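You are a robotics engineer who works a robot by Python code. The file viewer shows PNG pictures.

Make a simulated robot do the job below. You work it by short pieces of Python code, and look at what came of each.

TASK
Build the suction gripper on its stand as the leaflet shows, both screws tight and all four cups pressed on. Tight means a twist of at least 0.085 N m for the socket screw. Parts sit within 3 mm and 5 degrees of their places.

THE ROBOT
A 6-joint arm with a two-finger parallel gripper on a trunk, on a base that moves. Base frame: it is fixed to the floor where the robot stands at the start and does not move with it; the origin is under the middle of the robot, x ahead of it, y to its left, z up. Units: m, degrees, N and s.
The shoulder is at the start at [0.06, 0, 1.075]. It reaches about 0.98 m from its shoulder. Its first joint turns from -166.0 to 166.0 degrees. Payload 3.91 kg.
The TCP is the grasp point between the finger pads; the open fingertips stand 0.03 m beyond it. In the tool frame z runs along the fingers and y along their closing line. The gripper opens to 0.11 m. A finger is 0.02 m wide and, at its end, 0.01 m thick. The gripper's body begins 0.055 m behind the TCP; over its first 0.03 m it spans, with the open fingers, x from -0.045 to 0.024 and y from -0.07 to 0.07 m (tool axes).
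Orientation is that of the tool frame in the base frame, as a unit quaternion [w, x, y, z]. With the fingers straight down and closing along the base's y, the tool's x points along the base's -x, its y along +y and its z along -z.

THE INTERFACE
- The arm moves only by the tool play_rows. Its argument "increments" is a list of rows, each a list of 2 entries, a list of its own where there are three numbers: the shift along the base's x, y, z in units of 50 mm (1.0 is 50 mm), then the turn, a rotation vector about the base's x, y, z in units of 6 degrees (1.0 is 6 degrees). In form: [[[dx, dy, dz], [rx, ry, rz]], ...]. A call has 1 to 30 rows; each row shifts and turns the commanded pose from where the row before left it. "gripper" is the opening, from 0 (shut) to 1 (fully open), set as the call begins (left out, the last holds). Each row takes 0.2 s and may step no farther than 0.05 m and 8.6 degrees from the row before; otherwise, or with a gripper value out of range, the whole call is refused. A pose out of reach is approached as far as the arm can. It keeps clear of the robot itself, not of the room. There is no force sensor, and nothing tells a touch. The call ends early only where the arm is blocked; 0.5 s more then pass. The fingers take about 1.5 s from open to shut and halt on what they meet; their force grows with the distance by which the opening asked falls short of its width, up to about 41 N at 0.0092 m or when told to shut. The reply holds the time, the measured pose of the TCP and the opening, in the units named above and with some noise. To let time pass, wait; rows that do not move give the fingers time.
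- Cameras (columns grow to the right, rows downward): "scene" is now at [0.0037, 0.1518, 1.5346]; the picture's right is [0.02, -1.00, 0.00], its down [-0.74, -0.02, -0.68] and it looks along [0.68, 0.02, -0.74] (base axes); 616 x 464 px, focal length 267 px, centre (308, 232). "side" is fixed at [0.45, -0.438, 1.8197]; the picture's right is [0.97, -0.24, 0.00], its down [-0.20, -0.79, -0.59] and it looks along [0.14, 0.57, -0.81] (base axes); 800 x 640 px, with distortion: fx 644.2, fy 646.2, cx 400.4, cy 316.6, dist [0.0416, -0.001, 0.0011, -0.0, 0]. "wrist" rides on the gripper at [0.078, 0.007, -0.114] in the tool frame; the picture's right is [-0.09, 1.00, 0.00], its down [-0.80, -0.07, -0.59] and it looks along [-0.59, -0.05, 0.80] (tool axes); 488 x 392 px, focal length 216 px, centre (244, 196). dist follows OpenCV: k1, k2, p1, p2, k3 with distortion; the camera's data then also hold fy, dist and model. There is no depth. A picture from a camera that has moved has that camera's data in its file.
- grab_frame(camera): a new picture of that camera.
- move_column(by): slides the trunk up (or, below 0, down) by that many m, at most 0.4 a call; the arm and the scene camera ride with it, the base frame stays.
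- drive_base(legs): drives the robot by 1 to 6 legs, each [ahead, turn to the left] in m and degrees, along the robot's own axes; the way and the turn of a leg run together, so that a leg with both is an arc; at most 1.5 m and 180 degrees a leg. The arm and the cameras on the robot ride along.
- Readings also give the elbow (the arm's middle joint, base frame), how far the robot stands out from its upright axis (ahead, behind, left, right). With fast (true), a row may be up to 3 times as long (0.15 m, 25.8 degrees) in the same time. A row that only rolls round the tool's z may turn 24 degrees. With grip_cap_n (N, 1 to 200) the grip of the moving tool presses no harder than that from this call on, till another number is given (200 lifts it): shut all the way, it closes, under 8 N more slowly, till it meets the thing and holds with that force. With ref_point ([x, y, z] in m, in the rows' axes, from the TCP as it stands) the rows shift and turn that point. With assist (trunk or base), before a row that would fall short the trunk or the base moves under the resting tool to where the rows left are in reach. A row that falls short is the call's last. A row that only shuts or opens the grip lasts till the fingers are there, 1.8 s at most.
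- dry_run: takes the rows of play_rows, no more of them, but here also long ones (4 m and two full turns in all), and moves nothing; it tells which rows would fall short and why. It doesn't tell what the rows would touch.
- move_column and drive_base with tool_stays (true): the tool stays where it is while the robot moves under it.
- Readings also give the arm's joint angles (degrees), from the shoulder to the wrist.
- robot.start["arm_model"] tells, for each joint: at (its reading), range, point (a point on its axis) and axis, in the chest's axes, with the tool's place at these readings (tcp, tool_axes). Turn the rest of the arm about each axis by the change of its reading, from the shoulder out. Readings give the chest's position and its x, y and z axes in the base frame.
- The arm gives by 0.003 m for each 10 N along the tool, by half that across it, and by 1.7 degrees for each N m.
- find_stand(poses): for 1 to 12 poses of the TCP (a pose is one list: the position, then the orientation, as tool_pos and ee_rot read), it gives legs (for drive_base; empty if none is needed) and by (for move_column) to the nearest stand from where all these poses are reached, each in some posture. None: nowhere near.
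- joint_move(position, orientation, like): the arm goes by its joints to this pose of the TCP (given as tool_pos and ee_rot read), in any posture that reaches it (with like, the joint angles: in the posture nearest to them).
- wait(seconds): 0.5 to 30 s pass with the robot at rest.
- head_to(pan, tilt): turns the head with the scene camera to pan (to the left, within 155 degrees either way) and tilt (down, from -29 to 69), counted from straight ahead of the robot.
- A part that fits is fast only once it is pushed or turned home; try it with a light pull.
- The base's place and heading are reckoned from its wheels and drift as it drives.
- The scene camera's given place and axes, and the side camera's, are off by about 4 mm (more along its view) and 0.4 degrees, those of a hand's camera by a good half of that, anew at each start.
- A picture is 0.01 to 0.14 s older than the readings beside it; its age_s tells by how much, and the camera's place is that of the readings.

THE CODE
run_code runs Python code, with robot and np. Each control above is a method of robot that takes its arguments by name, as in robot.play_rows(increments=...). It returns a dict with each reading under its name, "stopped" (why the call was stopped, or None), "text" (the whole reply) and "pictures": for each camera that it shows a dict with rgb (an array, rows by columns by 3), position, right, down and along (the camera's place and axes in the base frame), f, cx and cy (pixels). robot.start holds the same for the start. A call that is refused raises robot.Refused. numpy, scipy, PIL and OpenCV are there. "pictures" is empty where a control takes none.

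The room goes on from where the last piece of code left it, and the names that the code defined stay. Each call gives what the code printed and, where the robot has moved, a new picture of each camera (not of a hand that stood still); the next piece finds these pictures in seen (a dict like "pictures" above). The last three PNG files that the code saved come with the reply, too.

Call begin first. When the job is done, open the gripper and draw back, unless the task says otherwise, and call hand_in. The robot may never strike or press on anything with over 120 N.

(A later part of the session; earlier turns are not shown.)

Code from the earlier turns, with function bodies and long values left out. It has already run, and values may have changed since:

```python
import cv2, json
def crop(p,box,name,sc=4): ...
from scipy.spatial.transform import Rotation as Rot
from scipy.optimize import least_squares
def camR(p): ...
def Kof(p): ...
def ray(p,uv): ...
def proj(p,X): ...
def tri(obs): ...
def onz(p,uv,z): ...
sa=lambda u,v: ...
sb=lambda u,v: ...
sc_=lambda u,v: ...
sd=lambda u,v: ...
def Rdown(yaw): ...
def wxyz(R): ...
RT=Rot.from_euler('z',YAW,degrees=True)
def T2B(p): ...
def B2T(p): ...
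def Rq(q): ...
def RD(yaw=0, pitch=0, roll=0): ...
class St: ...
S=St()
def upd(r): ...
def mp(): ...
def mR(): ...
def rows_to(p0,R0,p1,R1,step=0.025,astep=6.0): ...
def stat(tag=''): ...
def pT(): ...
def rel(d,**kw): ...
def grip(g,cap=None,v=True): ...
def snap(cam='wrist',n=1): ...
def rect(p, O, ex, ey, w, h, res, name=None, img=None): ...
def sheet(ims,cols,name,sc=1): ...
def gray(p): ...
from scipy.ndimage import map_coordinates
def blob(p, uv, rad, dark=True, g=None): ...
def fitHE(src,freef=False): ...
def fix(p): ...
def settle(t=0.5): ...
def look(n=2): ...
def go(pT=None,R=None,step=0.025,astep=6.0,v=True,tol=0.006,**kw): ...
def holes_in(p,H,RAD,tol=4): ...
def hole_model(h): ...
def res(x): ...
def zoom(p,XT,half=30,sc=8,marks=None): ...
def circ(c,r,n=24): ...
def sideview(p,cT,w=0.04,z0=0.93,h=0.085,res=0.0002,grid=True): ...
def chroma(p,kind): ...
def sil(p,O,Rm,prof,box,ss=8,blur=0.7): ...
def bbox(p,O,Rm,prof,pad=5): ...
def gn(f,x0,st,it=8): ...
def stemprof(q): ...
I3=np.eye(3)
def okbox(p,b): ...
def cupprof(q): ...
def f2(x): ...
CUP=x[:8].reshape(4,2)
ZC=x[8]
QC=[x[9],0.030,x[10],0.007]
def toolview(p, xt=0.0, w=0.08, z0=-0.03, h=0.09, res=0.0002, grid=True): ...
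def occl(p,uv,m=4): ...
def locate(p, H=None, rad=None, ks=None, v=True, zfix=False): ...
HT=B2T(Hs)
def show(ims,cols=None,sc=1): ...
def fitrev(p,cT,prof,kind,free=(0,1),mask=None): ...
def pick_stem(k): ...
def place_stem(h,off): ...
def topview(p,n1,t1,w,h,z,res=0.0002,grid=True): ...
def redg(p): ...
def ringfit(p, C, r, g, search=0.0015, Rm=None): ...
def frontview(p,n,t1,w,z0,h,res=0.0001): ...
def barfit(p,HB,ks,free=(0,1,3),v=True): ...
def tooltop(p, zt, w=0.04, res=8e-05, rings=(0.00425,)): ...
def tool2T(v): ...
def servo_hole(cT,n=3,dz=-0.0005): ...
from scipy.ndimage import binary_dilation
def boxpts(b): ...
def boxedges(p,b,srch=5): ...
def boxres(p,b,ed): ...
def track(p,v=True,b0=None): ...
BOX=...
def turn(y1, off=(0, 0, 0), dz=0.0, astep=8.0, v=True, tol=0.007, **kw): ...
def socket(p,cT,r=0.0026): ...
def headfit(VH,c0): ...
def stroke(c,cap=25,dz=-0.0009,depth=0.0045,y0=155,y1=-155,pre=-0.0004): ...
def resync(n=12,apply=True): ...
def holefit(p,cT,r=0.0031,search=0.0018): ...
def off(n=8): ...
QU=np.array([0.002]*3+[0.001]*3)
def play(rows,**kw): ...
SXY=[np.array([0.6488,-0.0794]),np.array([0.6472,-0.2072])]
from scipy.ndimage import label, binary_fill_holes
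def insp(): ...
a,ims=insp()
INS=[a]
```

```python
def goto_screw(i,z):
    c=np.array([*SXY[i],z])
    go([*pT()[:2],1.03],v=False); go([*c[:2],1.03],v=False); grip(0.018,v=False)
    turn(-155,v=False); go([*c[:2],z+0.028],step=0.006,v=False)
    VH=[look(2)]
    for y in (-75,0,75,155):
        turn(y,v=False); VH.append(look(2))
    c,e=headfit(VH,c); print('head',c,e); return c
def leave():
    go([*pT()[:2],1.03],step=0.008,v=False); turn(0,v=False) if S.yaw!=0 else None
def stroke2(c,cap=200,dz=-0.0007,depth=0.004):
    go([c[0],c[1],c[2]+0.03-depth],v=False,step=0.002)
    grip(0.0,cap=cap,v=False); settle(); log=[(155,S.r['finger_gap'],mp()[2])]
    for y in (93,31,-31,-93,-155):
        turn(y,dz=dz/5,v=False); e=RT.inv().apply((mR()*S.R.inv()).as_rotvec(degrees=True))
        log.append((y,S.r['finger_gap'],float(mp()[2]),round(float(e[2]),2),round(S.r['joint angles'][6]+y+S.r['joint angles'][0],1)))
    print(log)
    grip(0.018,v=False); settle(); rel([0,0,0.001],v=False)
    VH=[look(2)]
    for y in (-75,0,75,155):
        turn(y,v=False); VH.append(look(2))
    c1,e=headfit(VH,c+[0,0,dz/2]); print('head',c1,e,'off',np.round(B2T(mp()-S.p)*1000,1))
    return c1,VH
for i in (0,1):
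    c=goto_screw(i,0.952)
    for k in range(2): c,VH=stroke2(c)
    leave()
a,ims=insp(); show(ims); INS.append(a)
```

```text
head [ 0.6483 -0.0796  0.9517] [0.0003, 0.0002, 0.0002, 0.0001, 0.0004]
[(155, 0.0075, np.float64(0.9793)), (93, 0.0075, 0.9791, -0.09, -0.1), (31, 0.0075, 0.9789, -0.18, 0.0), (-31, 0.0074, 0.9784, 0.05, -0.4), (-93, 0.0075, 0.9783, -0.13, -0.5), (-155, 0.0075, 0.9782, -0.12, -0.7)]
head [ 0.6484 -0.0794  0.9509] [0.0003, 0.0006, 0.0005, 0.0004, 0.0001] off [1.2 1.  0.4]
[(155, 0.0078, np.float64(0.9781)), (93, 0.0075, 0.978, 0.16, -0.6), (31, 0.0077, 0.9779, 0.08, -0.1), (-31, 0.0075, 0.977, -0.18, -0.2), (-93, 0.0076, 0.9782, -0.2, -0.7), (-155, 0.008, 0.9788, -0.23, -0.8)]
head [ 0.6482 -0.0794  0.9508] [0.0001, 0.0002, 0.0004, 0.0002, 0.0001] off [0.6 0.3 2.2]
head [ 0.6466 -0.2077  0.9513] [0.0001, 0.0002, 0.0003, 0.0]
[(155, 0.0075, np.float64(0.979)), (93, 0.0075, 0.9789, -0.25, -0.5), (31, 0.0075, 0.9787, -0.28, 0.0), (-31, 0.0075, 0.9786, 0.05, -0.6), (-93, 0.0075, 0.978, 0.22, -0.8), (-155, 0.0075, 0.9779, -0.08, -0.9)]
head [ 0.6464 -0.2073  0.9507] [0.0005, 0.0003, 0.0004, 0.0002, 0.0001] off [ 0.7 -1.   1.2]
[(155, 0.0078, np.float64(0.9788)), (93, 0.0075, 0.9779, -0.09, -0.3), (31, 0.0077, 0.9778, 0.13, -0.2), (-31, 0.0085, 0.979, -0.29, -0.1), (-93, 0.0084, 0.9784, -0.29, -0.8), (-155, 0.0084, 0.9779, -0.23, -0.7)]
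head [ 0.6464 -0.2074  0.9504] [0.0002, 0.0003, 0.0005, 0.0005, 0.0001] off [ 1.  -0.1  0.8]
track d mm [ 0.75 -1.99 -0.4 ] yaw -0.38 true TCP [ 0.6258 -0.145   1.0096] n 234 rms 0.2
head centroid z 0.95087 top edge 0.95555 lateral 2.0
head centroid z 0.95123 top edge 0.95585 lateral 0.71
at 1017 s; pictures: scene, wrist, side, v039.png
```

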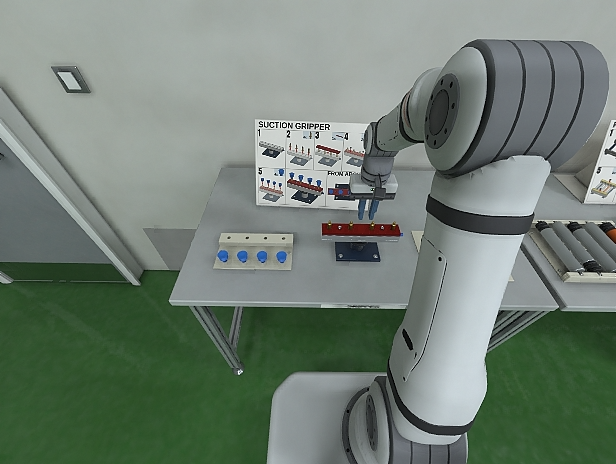

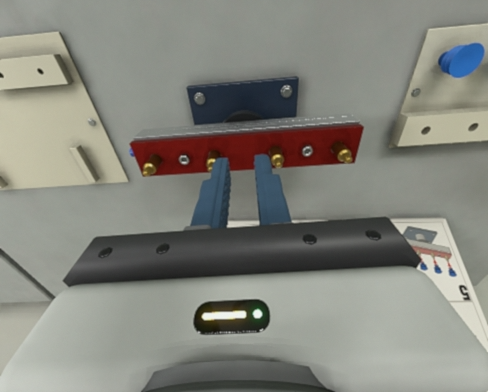

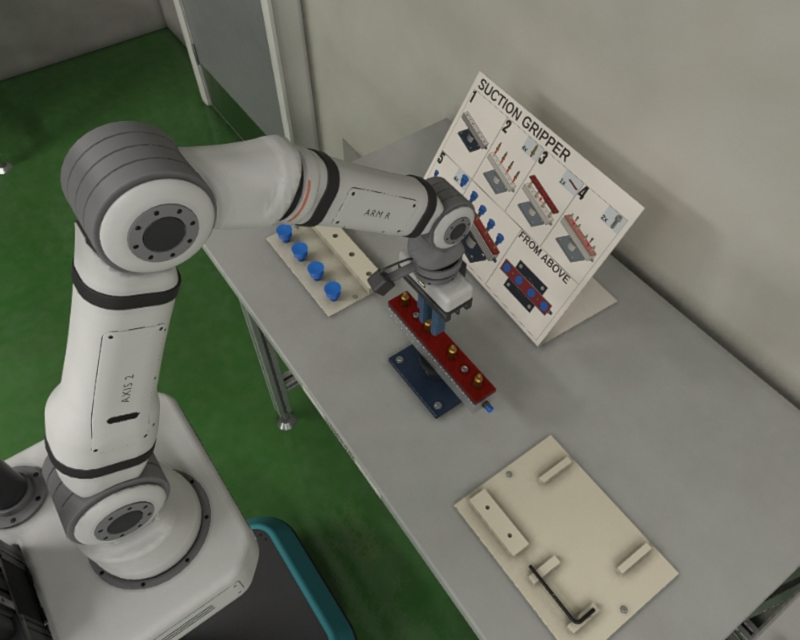

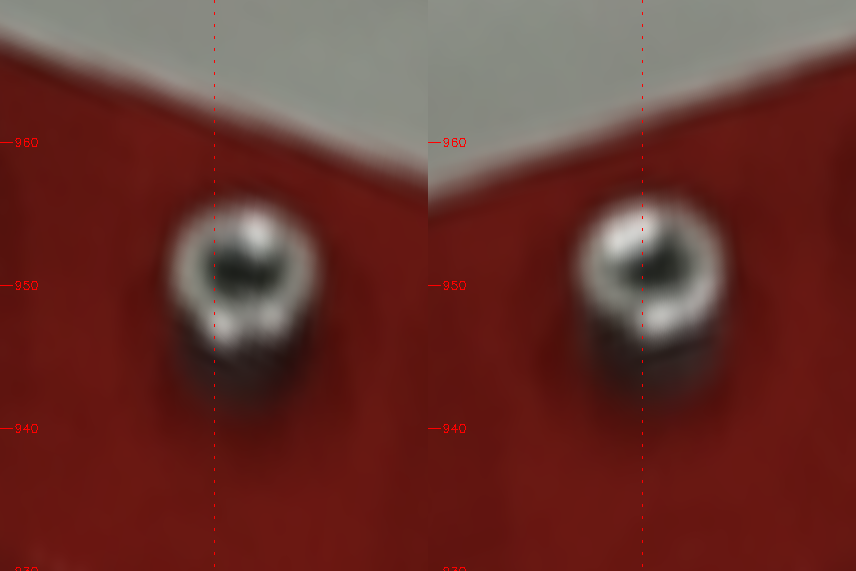

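```python
def lagyaw(p):
    b=track(p,v=False); return np.degrees(b[3]-BOX[3])
cL=goto_screw(0,0.9508)
turn(20,v=False); go([cL[0],cL[1],cL[2]+0.0255],v=False,step=0.002)
def twist_series(ys):
    out=[]
    for y in ys:
        turn(y,v=False); p=fix(snap('wrist',1)); out.append((y,round(float(lagyaw(p)),2),S.r['finger_gap'],round(S.r['joint angles'][6]+y,1)))
    return out
ys=[18,16,14,12,10,8,4,0,-5,-10,-15,-20]
print('free ',twist_series(ys))
turn(20,v=False); grip(0.0,cap=200); settle()
print('grip ',twist_series(ys))
settle(1.0); print('rest',lagyaw(look(2)))
grip(0.018); print('released',lagyaw(look(2)))
```

```text
head [ 0.6484 -0.0795  0.9499] [0.001, 0.0005, 0.0001, 0.0006, 0.0008]
free  [(18, 0.21, 0.0183, 6.2), (16, 0.05, 0.0183, 6.2), (14, 0.24, 0.0183, 6.0), (12, 0.3, 0.0183, 6.0), (10, 0.28, 0.0183, 6.0), (8, 0.25, 0.0183, 6.0), (4, -0.08, 0.0183, 6.2), (0, 0.42, 0.0183, 5.8), (-5, -0.0, 0.0183, 6.1), (-10, -0.16, 0.0183, 6.1), (-15, -0.15, 0.0183, 6.0), (-20, -0.22, 0.0183, 6.0)]
grip T [ 0.648  -0.0794  0.977 ] err mm [-0.3  0.1  1.6] deg [-0.34  0.12  0.2 ] gap 0.0082 j [-6.3, 26.5, 0.0, 108.2, -0.5, 45.4, -14.1] chest z 1.0744
grip  [(18, 0.84, 0.0082, 5.7), (16, 0.66, 0.0082, 5.6), (14, 0.24, 0.0082, 6.1), (12, 0.46, 0.0082, 5.8), (10, 0.65, 0.0081, 5.6), (8, 0.65, 0.0081, 5.6), (4, 0.46, 0.0087, 5.8), (0, 0.63, 0.0088, 5.7), (-5, 0.59, 0.0088, 5.6), (-10, 0.25, 0.0089, 5.9), (-15, 0.17, 0.0087, 6.0), (-20, 0.17, 0.0088, 5.6)]
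rest -0.029230087665308668
grip T [ 0.6474 -0.0792  0.9764] err mm [-1.   0.4  1. ] deg [-0.24  0.34  0.06] gap 0.0178 j [-6.1, 26.6, 0.0, 108.2, -0.2, 45.5, 25.7] chest z 1.0744
released -0.027807480014214535
at 1060 s; pictures: scene, wrist, side
```

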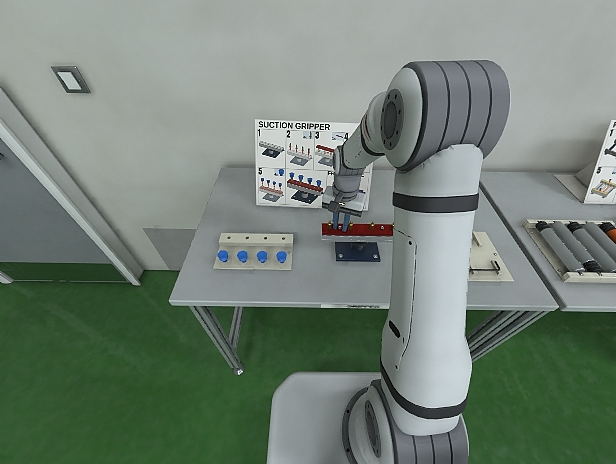

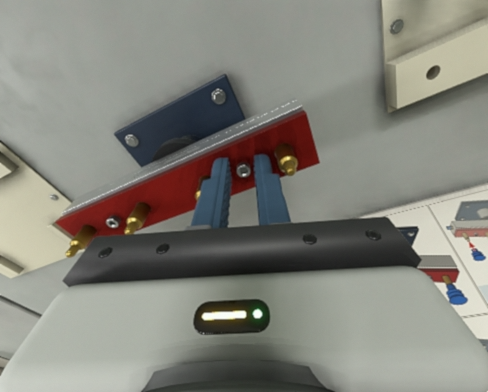

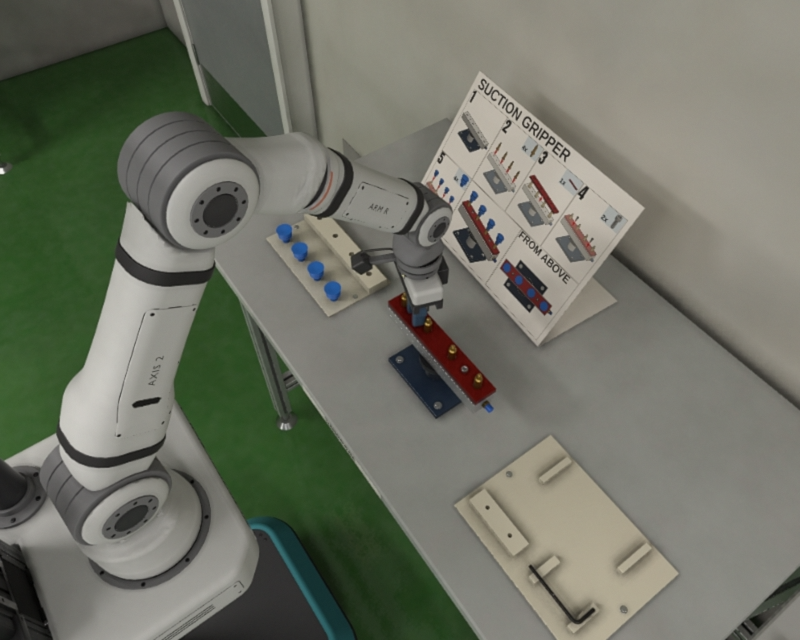

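```python
leave()
def closeup(idx=(0,1)):
    out=[]
    go([0.728,pT()[1],1.03],RD(),v=False); S.yaw=0.0
    for i in idx:
        go([0.728,SXY[i][1]-0.0083,1.03 if pT()[2]>1 else 0.95],v=False); go([0.728,SXY[i][1]-0.0083,0.912],step=0.012,v=False); out.append(look(6)); rel([0,0,0.038],v=False)
    go([*pT()[:2],1.03],v=False)
    return out
def cu_im(p,i): return topview(p,SXY[i][0]+0.008,SXY[i][1]+0.008,0.016,0.016,0.951,0.00004,grid=False)
CU=[closeup()]
show([cu_im(p,i) for i,p in enumerate(CU[0])]); show([p['rgb'] for p in CU[0]])
```

```text
at 1074 s; pictures: scene, wrist, side, v040.png, v041.png
```

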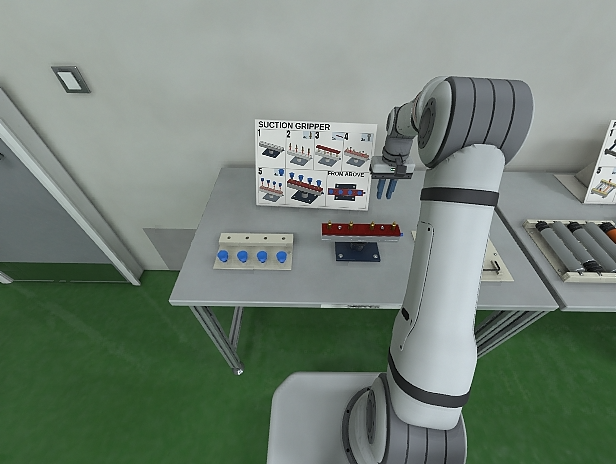

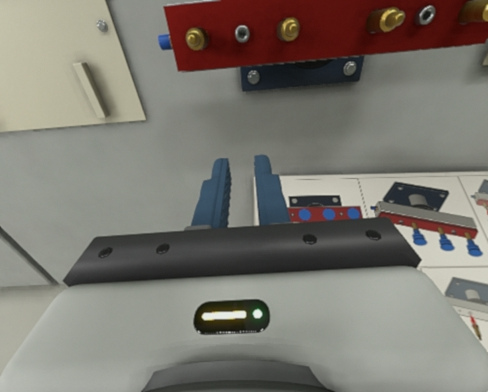

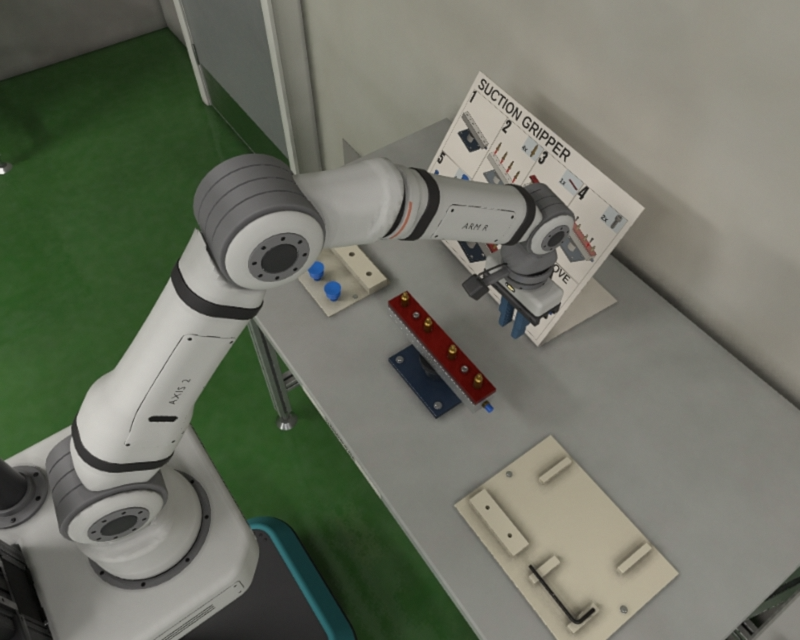

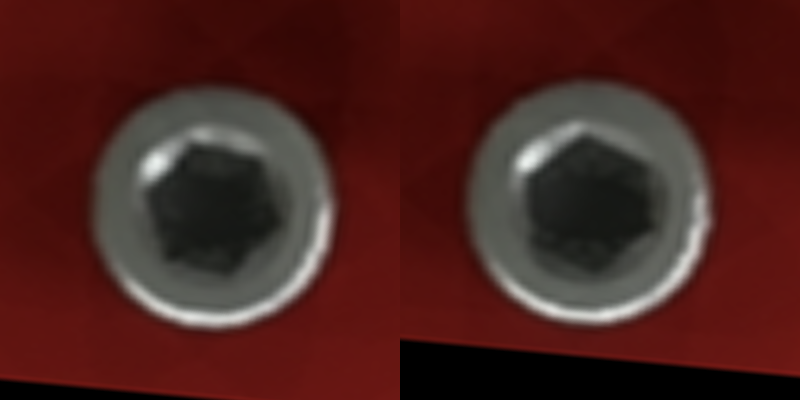

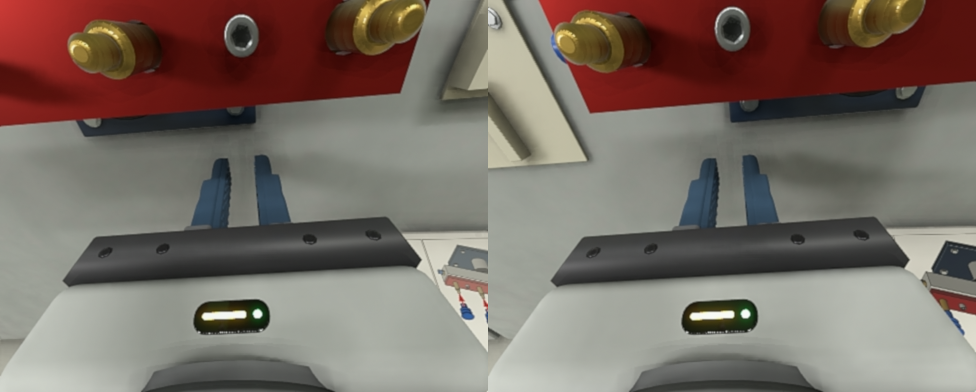

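```python
def hexang(p,i):
    im=cu_im(p,i).astype(float); m=binary_fill_holes((im[...,1]-0.55*im[...,0])>12); L,n=label(m); k=np.argmax(np.bincount(L.ravel())[1:])+1; ys,xs=np.where(L==k); cx,cy=xs.mean(),ys.mean()
    g=np.minimum(im[...,1],75); an=np.radians(np.arange(0,360,2.)); z=0
    for r_ in np.arange(56,68,2.):
        v=map_coordinates(g,[cy-r_*np.sin(an),cx+r_*np.cos(an)],order=1); z+=np.sum(-v*np.exp(6j*an))
    return round(float(np.degrees(np.angle(z))/6%60),1)   # a corner's direction, counter-clockwise from -t
print([hexang(p,i) for i,p in enumerate(CU[0])])
def lagtest(i,ys,cap=200,free=True):
    c=np.array([*SXY[i]+[-0.0005,-0.0001],0.9506])
    go([*c[:2],1.03],v=False); grip(0.018,v=False)
    if S.yaw!=ys[0]: turn(ys[0],v=False)
    go([*c[:2],c[2]+0.0255],step=0.006,v=False)
    if free:
        A=np.array(twist_series(ys[1:])); turn(ys[0],v=False)
    grip(0.0,cap=cap,v=False); settle(); B=np.array(twist_series(ys[1:])); grip(0.018,v=False); settle()
    if free: print('screw',i,'cap',cap,'extra lag cam',np.round(B[:,1]-A[:,1],2),'mean',round(float((B-A)[1:,1].mean()),3),'j7',round(float((A-B)[1:,3].mean()),3),'gap',B[:,2])
    leave()
ys=list(np.arange(20,-21,-2.5))
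lagtest(1,ys); lagtest(0,ys)
CU.append(closeup()); print([hexang(p,i) for i,p in enumerate(CU[-1])])
show([cu_im(p,i) for C_ in CU for i,p in enumerate(C_)],4,0.8)
```

```text
[46.7, 40.0]
screw 1 cap 200 extra lag cam [ 0.05  0.44  0.57  0.04  0.15 -0.11  0.27  0.06  0.48  0.24  0.57  0.19  0.76  0.3  -0.13 -0.1 ] mean 0.249 j7 0.047 gap [0.0085 0.0083 0.0082 0.0082 0.0082 0.0082 0.0082 0.0082 0.0082 0.0082 0.0084 0.0085 0.0085 0.0086 0.0085 0.0086]
screw 0 cap 200 extra lag cam [0.01 0.55 0.7  0.72 0.4  0.1  0.61 1.07 1.06 0.36 0.75 1.   0.87 0.46 0.42 0.15] mean 0.615 j7 0.44 gap [0.0079 0.0079 0.0077 0.0077 0.0077 0.0078 0.0078 0.0078 0.0079 0.008  0.0082 0.0082 0.0083 0.0084 0.0084 0.0085]
[36.4, 37.2]
at 1139 s; pictures: scene, wrist, side, v042.png
```

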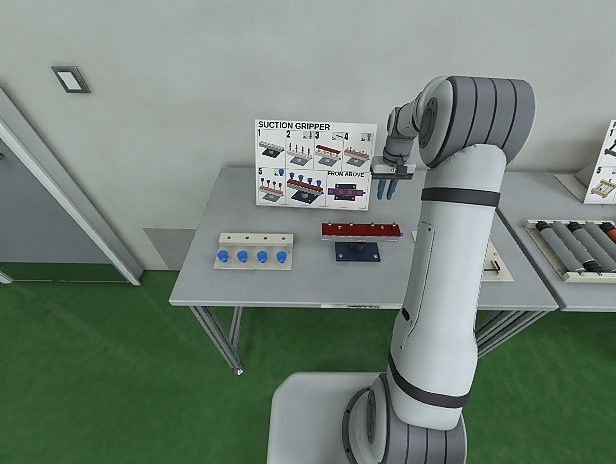

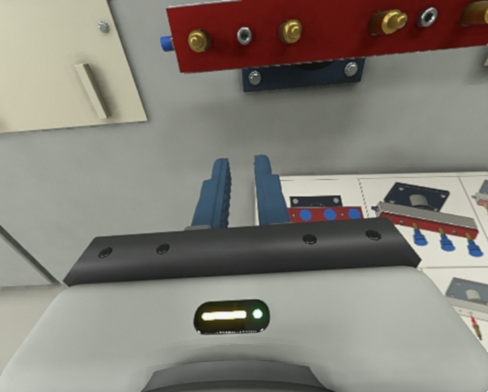

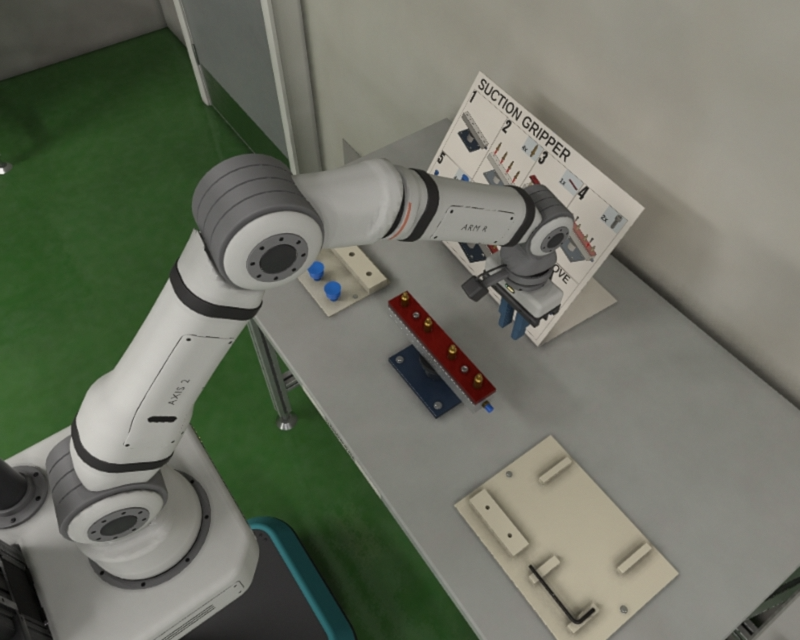

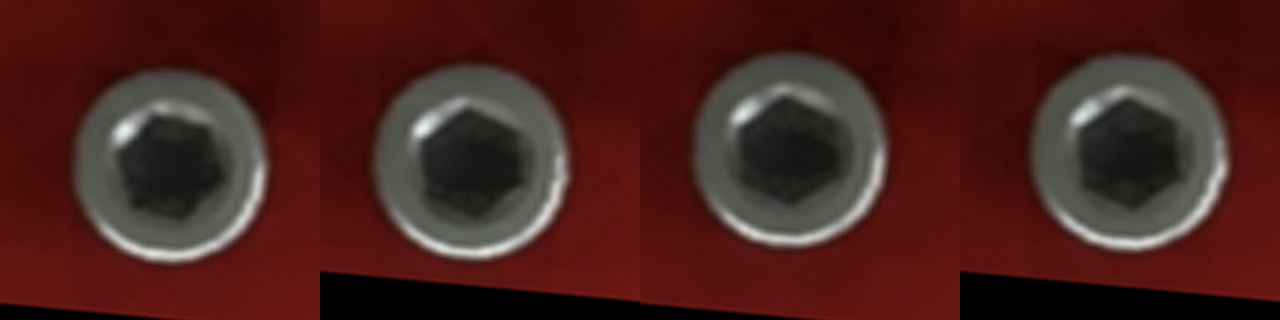

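```python
def lagtest(i,ys,cap=200,free=True,z=0.9761,dxy=(-0.0005,-0.0001)):
    c=SXY[i]+dxy
    go([*c,1.03],v=False); grip(0.018,v=False)
    if S.yaw!=ys[0]: turn(ys[0],v=False)
    go([*c,z],step=0.006); a=look(2); print('socket',socket(a,[*c,0.9506]))
    if free:
        A=np.array(twist_series(ys[1:])); turn(ys[0],v=False)
    grip(0.0,cap=cap); settle(); B=np.array(twist_series(ys[1:])); stat(); grip(0.018,v=False); settle()
    if free: print('screw',i,'cap',cap,'extra lag cam',np.round(B[:,1]-A[:,1],2),'mean',round(float((B-A)[1:,1].mean()),3),'j7',round(float((A-B)[1:,3].mean()),3),'gap',B[:,2],'\nfree',A[:,1],A[:,3],'\ngrip',B[:,1],B[:,3])
    leave()
lagtest(1,ys,z=0.9752,dxy=(-0.0007,-0.0002))
CU.append(closeup()); print([hexang(p,i) for i,p in enumerate(CU[-1])])
show([cu_im(p,i) for C_ in CU[-2:] for i,p in enumerate(C_)],4,0.8)
```

```text
T [ 0.6478 -0.2087  0.9769] err mm [ 1.3 -1.3  1.7] deg [-0.23  0.12 -0.06] gap 0.0178 j [8.5, 26.8, 0.0, 107.9, -0.4, 45.3, -28.7] chest z 1.0745
socket (array([ 0.6459, -0.207 ,  0.9506]), np.float64(0.0028826989742579646), np.float64(0.09418322108420418))
grip T [ 0.6468 -0.2073  0.9759] err mm [0.3 0.1 0.7] deg [-0.23  0.23  0.09] gap 0.0084 j [8.4, 26.9, 0.0, 107.9, -0.5, 45.4, -28.7] chest z 1.0745
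 T [ 0.647  -0.2059  0.9757] err mm [0.5 1.5 0.5] deg [-0.17  0.19  0.52] gap 0.0089 j [8.4, 26.9, 0.0, 107.8, -0.2, 45.5, 10.7] chest z 1.0744
screw 1 cap 200 extra lag cam [ 0.44  0.69  0.83  0.15 -0.1  -0.29 -0.34 -0.01 -0.07 -0.33  0.33  0.51  0.42  0.39  0.76 -0.01] mean 0.195 j7 0.413 gap [0.0083 0.0083 0.0082 0.0082 0.0082 0.0082 0.0082 0.0082 0.0083 0.0083 0.0083 0.0084 0.0084 0.0084 0.0084 0.0089] 
free [0.62 0.47 0.38 1.04 0.73 0.97 0.93 0.92 1.03 1.02 0.59 0.51 0.5  0.38 0.27 0.84] [-8.6 -8.5 -8.6 -9.1 -9.1 -9.1 -9.2 -9.1 -8.5 -8.4 -8.4 -8.3 -8.3 -8.4 -8.3 -8.8] 
grip [1.06 1.16 1.21 1.19 0.63 0.68 0.59 0.91 0.96 0.69 0.92 1.02 0.92 0.77 1.03 0.83] [-8.8 -8.9 -8.9 -9.  -8.6 -8.8 -8.8 -9.2 -9.3 -9.1 -9.2 -9.3 -9.3 -9.2 -9.4 -9.3]
[36.4, 35.9]
at 1179 s; pictures: scene, wrist, side, v043.png
```

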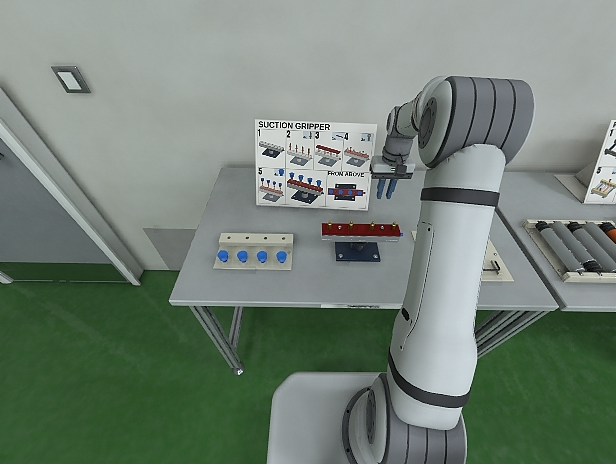

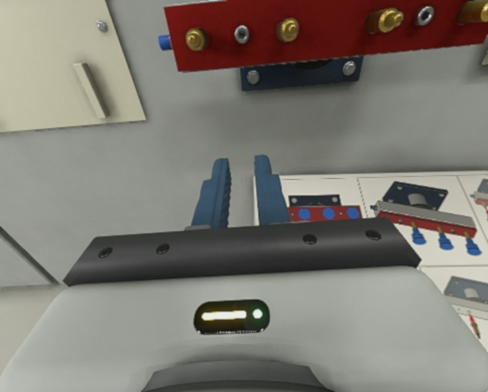

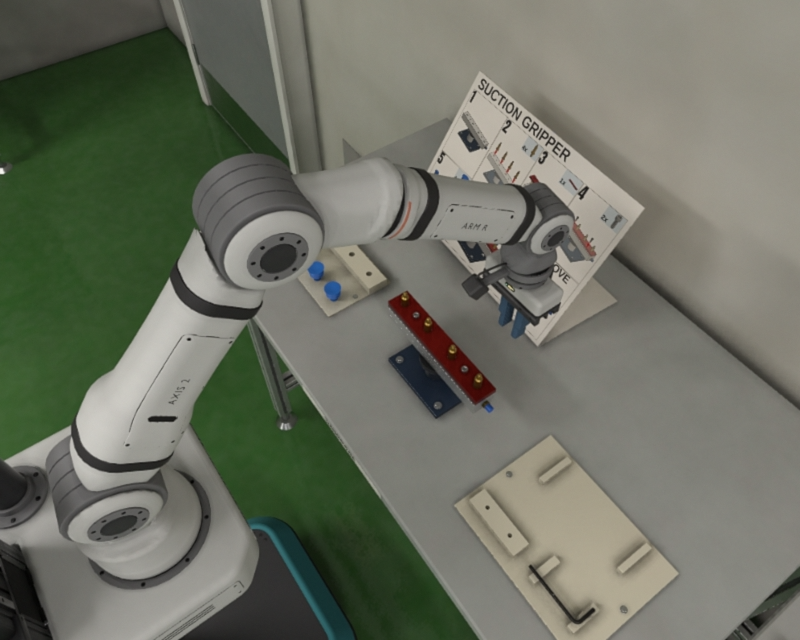

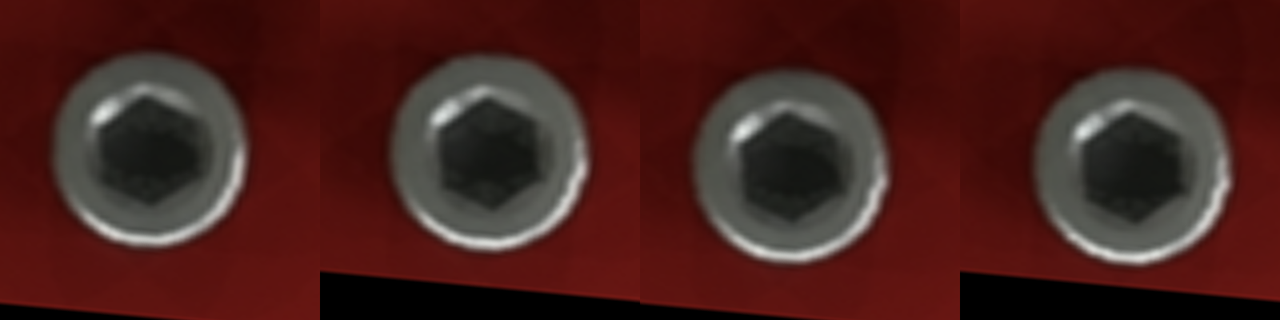

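```python
c=SXY[1]+[-0.001,0.0001]
go([*c,1.03],RD(),v=False); S.yaw=0.0; grip(0.018,v=False)
go([*c,0.9757],step=0.006); grip(0.0,cap=200); settle(); z0=mp()[2]
for dz in (0.002,0.004,0.006,0.008,0.009):
    go([*c,0.9757+dz],step=0.001,tol=0.015,v=False); print('pull mm',dz*1000,'hand rose mm',round((mp()[2]-z0)*1000,1),'gap',S.r['finger_gap'])
    if mp()[2]-z0>0.0025: break
go([*c,0.9757+max(0,mp()[2]-z0)],step=0.002,tol=0.015); grip(0.018); leave(); stat()
```

```text
T [ 0.6475 -0.2079  0.9772] err mm [ 1.3 -0.8  1.5] deg [-0.2   0.16  0.01] gap 0.018 j [8.4, 26.8, 0.0, 108.0, -0.3, 45.4, -8.6] chest z 1.0745
grip T [ 0.6467 -0.2066  0.9778] err mm [0.5 0.5 2.1] deg [-0.2   0.16  0.01] gap 0.008 j [8.4, 26.7, 0.0, 107.9, -0.3, 45.6, -8.6] chest z 1.0744
pull mm 2.0 hand rose mm 0.0 gap 0.008
pull mm 4.0 hand rose mm 0.0 gap 0.008
pull mm 6.0 hand rose mm 0.6 gap 0.0077
pull mm 8.0 hand rose mm 0.7 gap 0.0077
pull mm 9.0 hand rose mm 0.8 gap 0.0077
 T [ 0.6468 -0.2073  0.9786] err mm [ 0.6 -0.2  2.1] deg [-0.29  0.29  0.01] gap 0.0077 j [8.4, 26.7, 0.0, 107.8, -0.3, 45.8, -8.7] chest z 1.0742
grip T [ 0.6485 -0.2067  0.9793] err mm [2.3 0.4 2.8] deg [-0.2   0.16  0.01] gap 0.0176 j [8.4, 26.7, 0.0, 107.7, -0.3, 45.8, -8.7] chest z 1.0741
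 T [ 0.6457 -0.2072  1.0308] err mm [-0.5 -0.1  0.8] deg [-0.29  0.29  0.01] gap 0.0176 j [8.4, 22.3, 0.0, 105.1, -0.3, 52.9, -8.8] chest z 1.074
at 1192 s; pictures: scene, wrist, side
```

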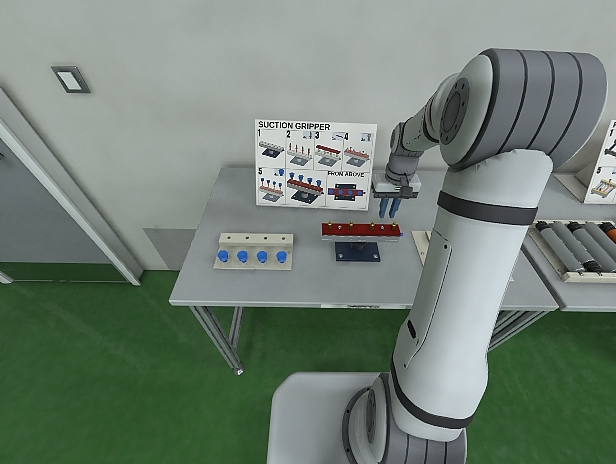

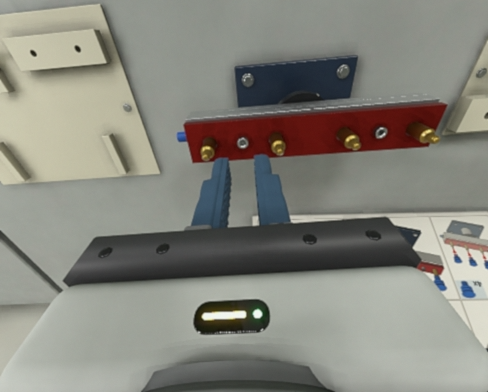

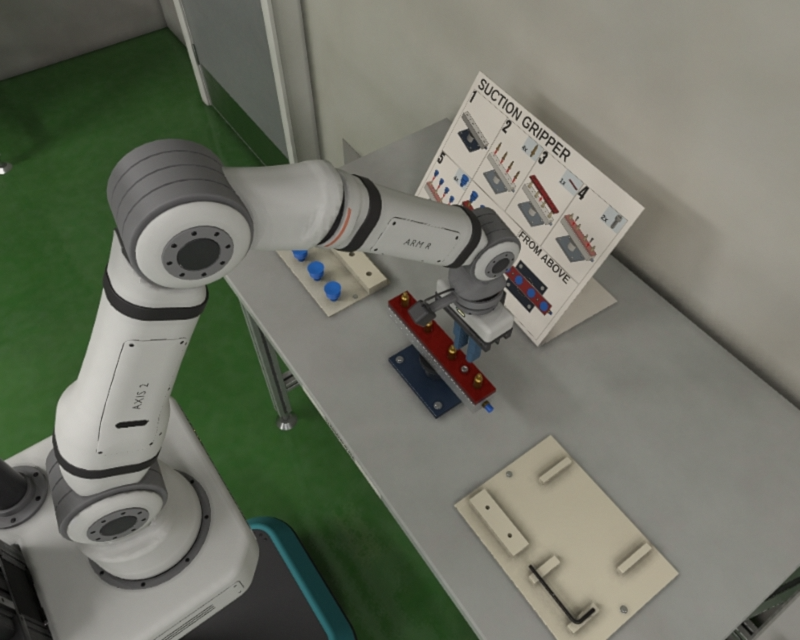

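```python
go([0.648,-0.143,1.06],RD(),v=False); resync(10,True)
CP=cupprof(QC)
def cupfit(p,cT,free=(0,1)):
    im=p['img']; R_,B_=im[...,0],im[...,2]; s_=im.sum(2)+15; ch=(B_-R_)/s_
    fing=binary_dilation((ch>0.08)&(ch<0.27)&(cv2.erode(((ch>0.08)&(ch<0.27)).astype(np.uint8),np.ones((3,3)))>0),iterations=3)
    return fitrev(p,cT,CP,'blue',free,mask=(~fing).astype(np.float32))
def overlay(p,cT,prof,half=42,sc=6):
    pts=np.concatenate([circ(np.array(cT)+[0,0,z_],r_,36) for r_,z_ in (prof[0],prof[2],prof[-1])])
    return zoom(p,np.array(cT)+[0,0,0.015],half,sc,pts)
k=3
go([*CUP[k],1.06],step=0.04,v=False); grip(0.044,v=False); go([*CUP[k],0.935],v=False); a=look(3); c0,e=cupfit(a,[*CUP[k],ZC]); print(c0,e, cupfit(a,[*CUP[k],ZC],(0,1,2)))
go([*c0[:2],0.892],step=0.008); b=look(3); c1,e=cupfit(b,c0); print(c1,e,(c1-pT())*1000, cupfit(b,c0,(0,1,2)))
show([overlay(a,c0,CP),overlay(b,c1,CP)])
```

```text
mean T [0.346  0.1109 1.1439] [0.2886 0.1961 0.0204] sd [0.5997 0.5382 0.497  0.0984 0.0874 0.0515]
[0.5911 0.0974 0.8557] 0.03022927 (array([0.5912, 0.0974, 0.8555]), np.float32(0.030258022))
 T [0.5908 0.0972 0.8916] err mm [-0.3 -0.3 -0.4] deg [-0.02 -0.11  0.01] gap 0.0439 j [-27.6, 34.5, 0.0, 111.7, -0.1, 33.8, 27.1] chest z 1.0741
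[0.5911 0.0982 0.8557] 0.04474093 [ -0.0968   0.7921 -36.3293] (array([0.5905, 0.0983, 0.8566]), np.float32(0.040107936))
at 1207 s; pictures: scene, wrist, side, v044.png
```

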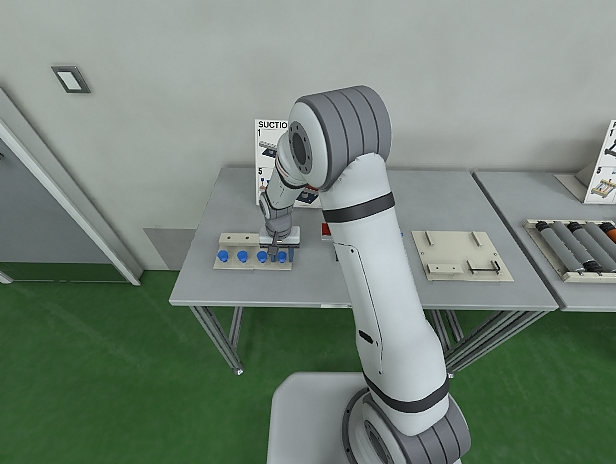

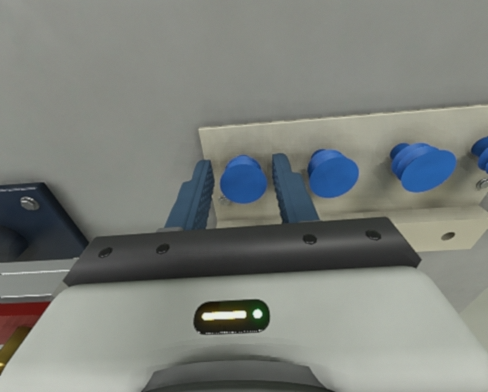

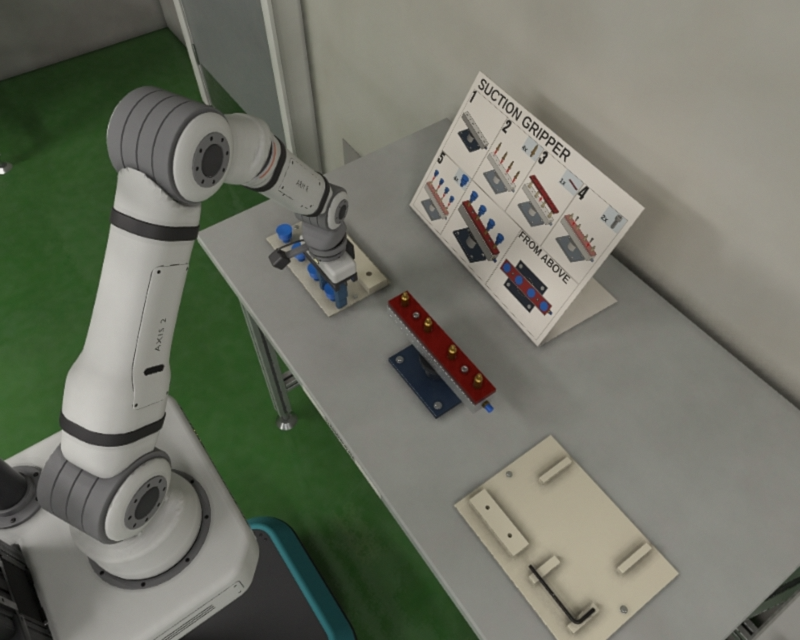

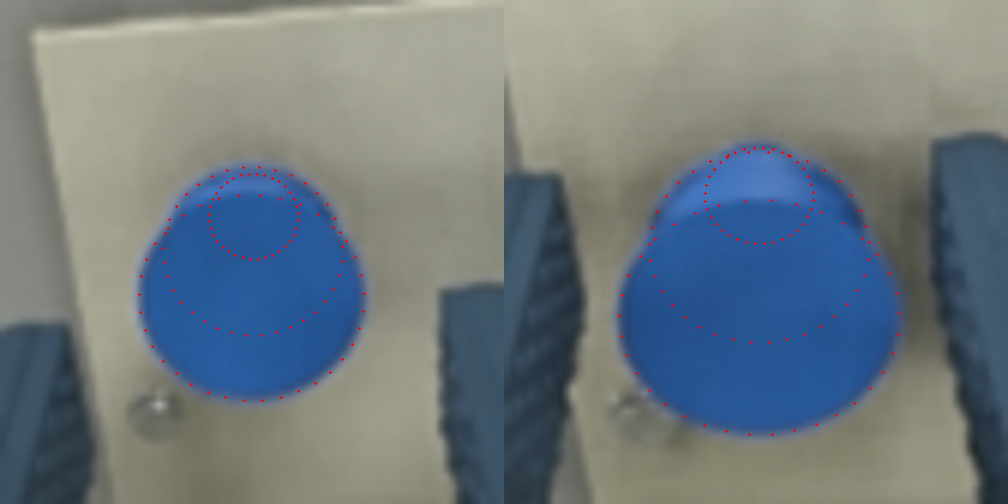

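```python
def cuppose(p,c0,v=True):
    im=p['img']; R_,B_=im[...,0],im[...,2]; s_=im.sum(2)+15; ch=(B_-R_)/s_
    f0=((ch>0.05)&(ch<0.29)&(B_<135)).astype(np.uint8)
    W=(~binary_dilation(cv2.erode(f0,np.ones((3,3)))>0,iterations=3)).astype(np.float32); W[222:]=0
    b=bbox(p,T2B(c0),I3,CP,7); m=chroma(p,'blue')[b[1]:b[3],b[0]:b[2]]; W=W[b[1]:b[3],b[0]:b[2]]
    def f(x):
        Rm=(RT*Rot.from_rotvec([x[3]/0.03,x[4]/0.03,0])).as_matrix()
        return np.r_[((sil(p,T2B(x[:3]),Rm,CP,b)-m)*W).ravel(),x[3:]*300]
    x,e=gn(f,np.r_[c0,0,0],0.0002,10)
    if v: print('cup base rel TCP mm',np.round((x[:3]-B2T(p['cp']))*1000,2),'tilt about n,t',np.round(np.degrees(x[3:]/0.03),1),round(float(e),3))
    return x
rel([0,0.0005,0],v=False); b=look(3); cuppose(b,c1)
grip(0.0,cap=25); settle(); c=look(3); cuppose(c,c1)
rel([0,0,0.015],step=0.003); rel([0,0,0.04],step=0.01); d=look(3); x=cuppose(d,c1+[0,0,0.055])
show([overlay(c,c1,CP),overlay(d,x[:3],CP)])
```

```text
cup base rel TCP mm [ -0.82  -0.58 -35.08] tilt about n,t [-0.9 -0.1] 0.034
grip T [0.5905 0.0982 0.8928] err mm [-0.7  0.2  0.8] deg [-0.11  0.02  0.01] gap 0.0294 j [-27.7, 34.5, 0.0, 111.5, -0.1, 34.0, 27.2] chest z 1.074
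cup base rel TCP mm [ -0.7    0.48 -36.  ] tilt about n,t [ 1.1 -0.3] 0.036
 T [0.5914 0.0972 0.9076] err mm [ 0.2 -0.7  0.6] deg [-0.02 -0.11  0.01] gap 0.0294 j [-27.6, 32.9, 0.0, 111.4, -0.1, 35.6, 27.2] chest z 1.074
 T [0.5921 0.0978 0.9473] err mm [ 0.9 -0.1  0.3] deg [0.   0.   0.01] gap 0.0294 j [-27.7, 28.7, 0.0, 110.5, -0.1, 40.7, 27.2] chest z 1.074
cup base rel TCP mm [  0.76   0.18 -38.6 ] tilt about n,t [1.1 0.5] 0.031
at 1214 s; pictures: scene, wrist, side, v045.png
```

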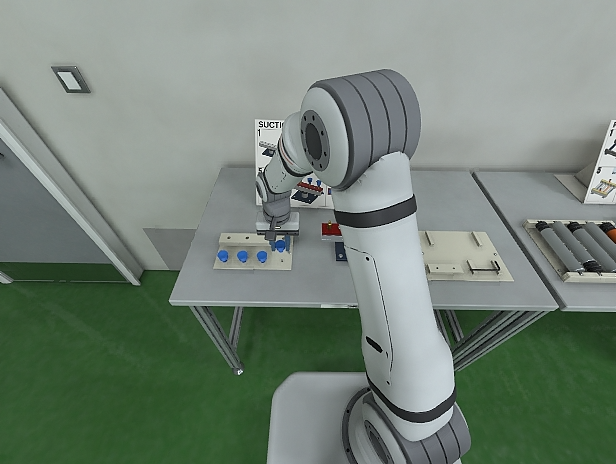

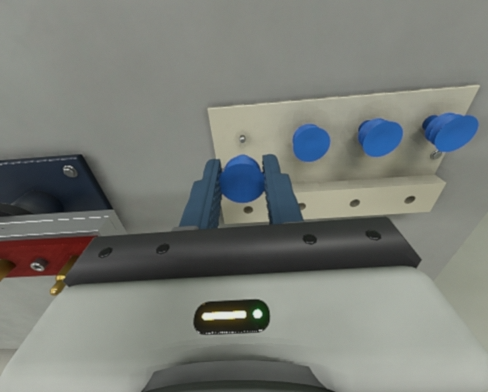

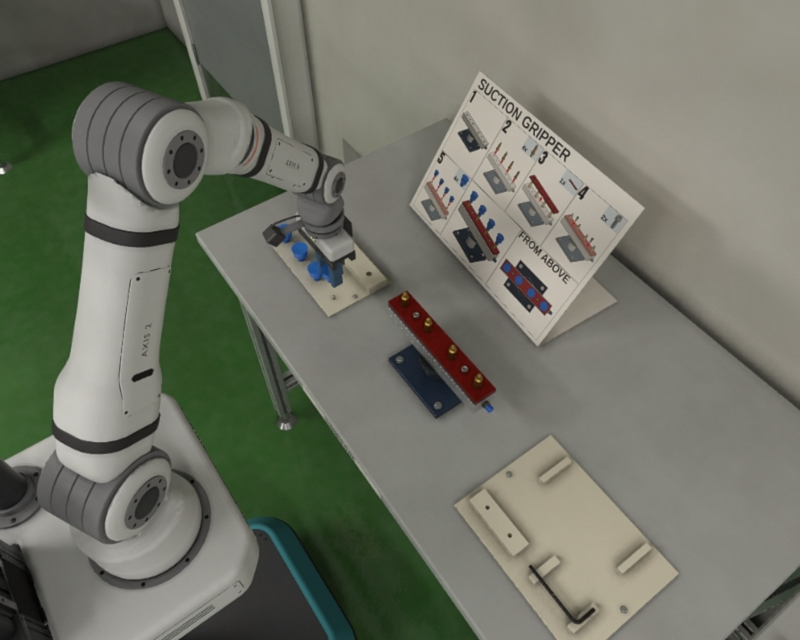

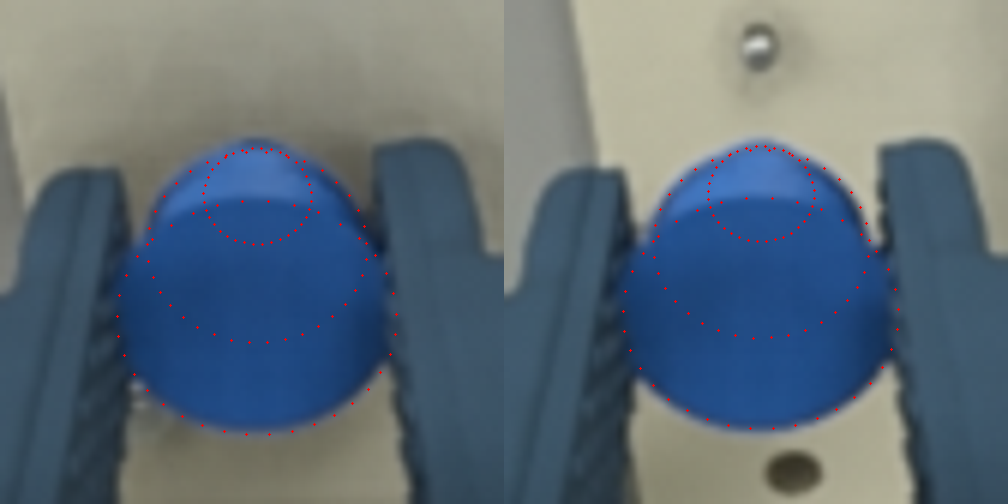

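```python
def brass2(p):
    im=p['img']; return np.clip(((im[...,1]-im[...,2])/(im.sum(2)+15)-0.04)/0.14,0,1)
SPU=[(0.0054,0.018),(0.0054,0.0295),(0.0044,0.0305),(0.003,0.0305),(0.003,0.039),(0.0018,0.041)]
def headloc(p,v=True):
    ob=[]
    for k in (1,4):
        X=np.array([*HT[k,:2],0.9511]); uv=proj(p,T2B(X))[0]
        if not(10<uv[0]<478 and 10<uv[1]<215): continue
        w=p['rgb'][int(uv[1])-6:int(uv[1])+7,int(uv[0])-6:int(uv[0])+7].astype(int)
        if ((w[...,2]-w[...,0])>25).any() or ((w[...,1]-w[...,2])>40).sum()>2: continue
        im=topview(p,X[0]+0.009,X[1]+0.009,0.018,0.018,X[2],0.0001,grid=False).astype(float)
        q=socket(p,X)
        if q is not None: ob.append((X,proj(p,T2B(q[0]))[0],k))
    def rs(d): return np.r_[np.concatenate([proj(p,T2B(X-d/1000))[0]-uv for X,uv,_ in ob]),d*[0.02,0.02,0.6]]
    o=least_squares(rs,np.zeros(3))
    if v: print('loc mm',np.round(o.x,2),[k for _,_,k in ob],np.round(o.fun[:-3],2))
    return o.x/1000
def stemmarks(k,d=(0,0,0)):
    c=HT[k]-d; return np.concatenate([circ(c+[0,0,0.0305],0.0055,24),circ(c+[0,0,0.0405],0.002,10),circ(c+[0,0,0.0103],0.0055,24)])
cupoff=np.array([-0.0007,0.0002])
h=5; tgt=HT[h,:2]-cupoff
go([*pT()[:2],1.07],v=False); go([*tgt,1.07],step=0.035,v=False); go([*tgt,1.04],step=0.01); a=look(3); d=headloc(a)
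x=cuppose(a,pT()+[0,0,-0.036])
show([zoom(a,HT[5]+[0,0,0.03],25,10,stemmarks(5,d)),zoom(a,HT[3]+[0,0,0.03],25,10,stemmarks(3,d))])
```

```text
T [ 0.6477 -0.2402  1.0379] err mm [ 0.4 -1.2 -2.1] deg [0.   0.   0.01] gap 0.0294 j [12.1, 22.4, 0.0, 103.4, 0.0, 54.2, -12.6] chest z 1.0741
loc mm [ 0.12 -0.17 -0.1 ] [1, 4] [-0.06 -0.04  0.06  0.02]
cup base rel TCP mm [ -0.63   0.48 -37.01] tilt about n,t [1.5 1.3] 0.035
at 1220 s; pictures: scene, wrist, side, v046.png
```

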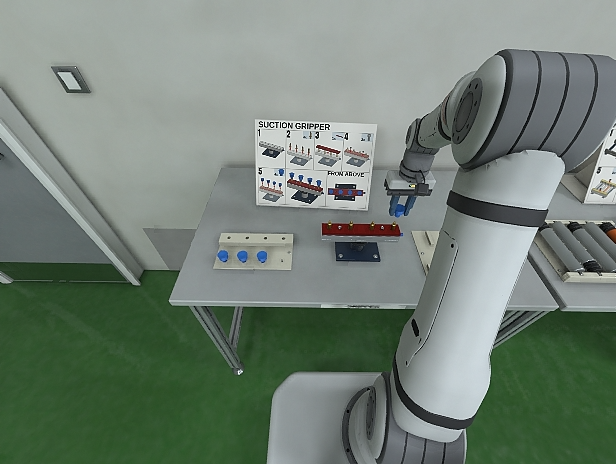

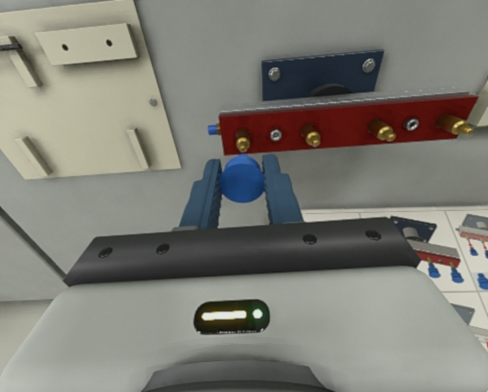

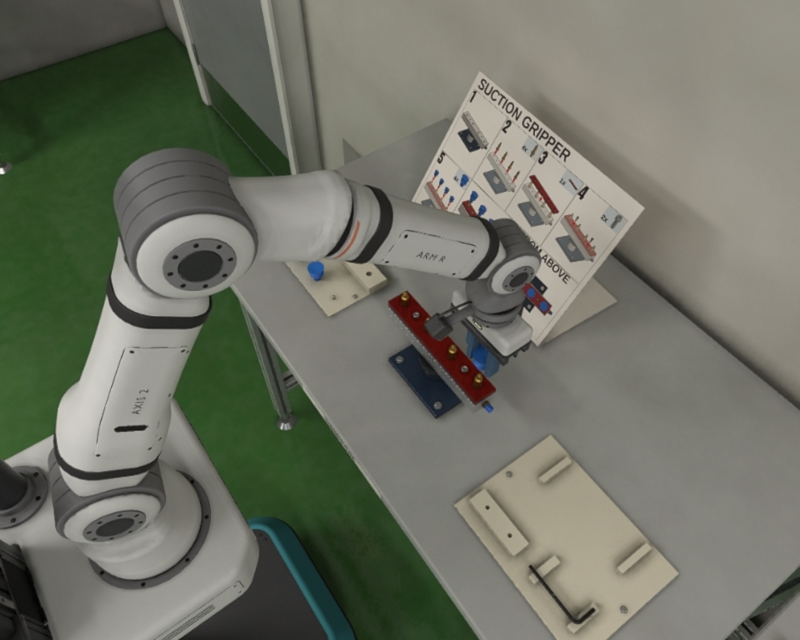

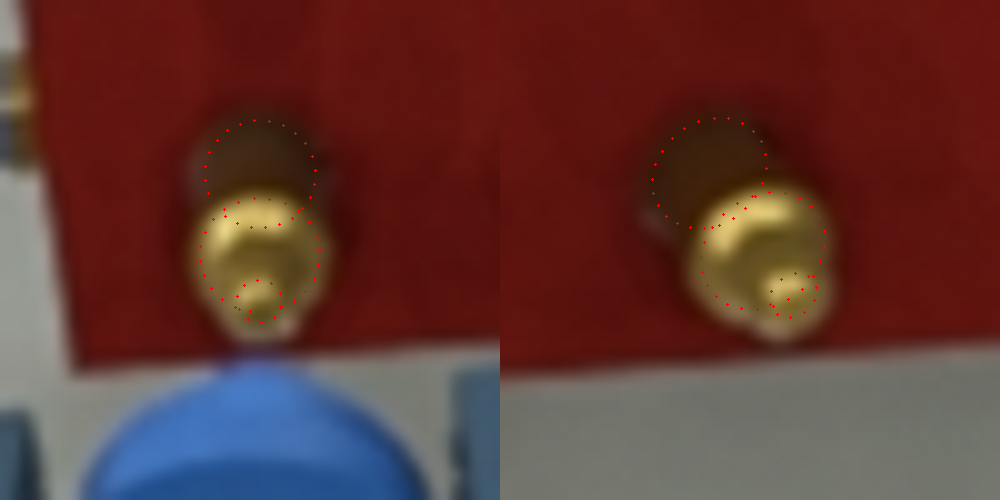

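```python
go([*tgt,1.017],step=0.004); a=look(2); d=headloc(a)
e=tgt-(pT()[:2]+d[:2]); rel([e[0]*0.6,e[1]*0.6,-0.001],v=False); a=look(2); d=headloc(a); print('err',(tgt-(pT()[:2]+d[:2]))*1000)
for z in (1.013,1.010,1.007,1.004,1.001):
    go([*pT()[:2],z],step=0.001,v=False,tol=0.012); a=look(2); print('z',z,'meas',mp()[2],'lag',round((mp()-S.p)[2]*1000,1),S.r['finger_gap']); x=cuppose(a,pT()+[0,0,-0.036])
    if (mp()-S.p)[2]>0.005: break
```

```text
T [ 0.6468 -0.2379  1.0172] err mm [-0.5  1.1  0.2] deg [0.   0.   0.01] gap 0.0294 j [12.0, 24.0, 0.0, 104.9, 0.0, 51.0, -12.5] chest z 1.074
loc mm [-0.71  0.59 -0.05] [1, 4] [-0.03 -0.12  0.03  0.12]
loc mm [ 0.3   0.96 -0.37] [1, 4] [-0.15  0.    0.16 -0.07]
err [-0.7251 -0.6013]
z 1.013 meas 1.0119 lag -1.1 0.0294
cup base rel TCP mm [ -0.06   0.24 -36.96] tilt about n,t [ 0.6 -0.4] 0.03
z 1.01 meas 1.0095 lag -0.5 0.0294
cup base rel TCP mm [  0.5   -0.01 -36.59] tilt about n,t [-0.2 -2.9] 0.03
z 1.007 meas 1.0073 lag 0.3 0.0294
cup base rel TCP mm [ -0.67   0.73 -36.46] tilt about n,t [2.  0.2] 0.033
z 1.004 meas 1.0049 lag 0.9 0.0294
cup base rel TCP mm [ -1.42   0.86 -36.02] tilt about n,t [2.5 1.5] 0.034
z 1.001 meas 1.0049 lag 3.9 0.0294
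cup base rel TCP mm [ -1.45   0.61 -36.04] tilt about n,t [1.7 1.6] 0.034
at 1230 s; pictures: scene, wrist, side
```

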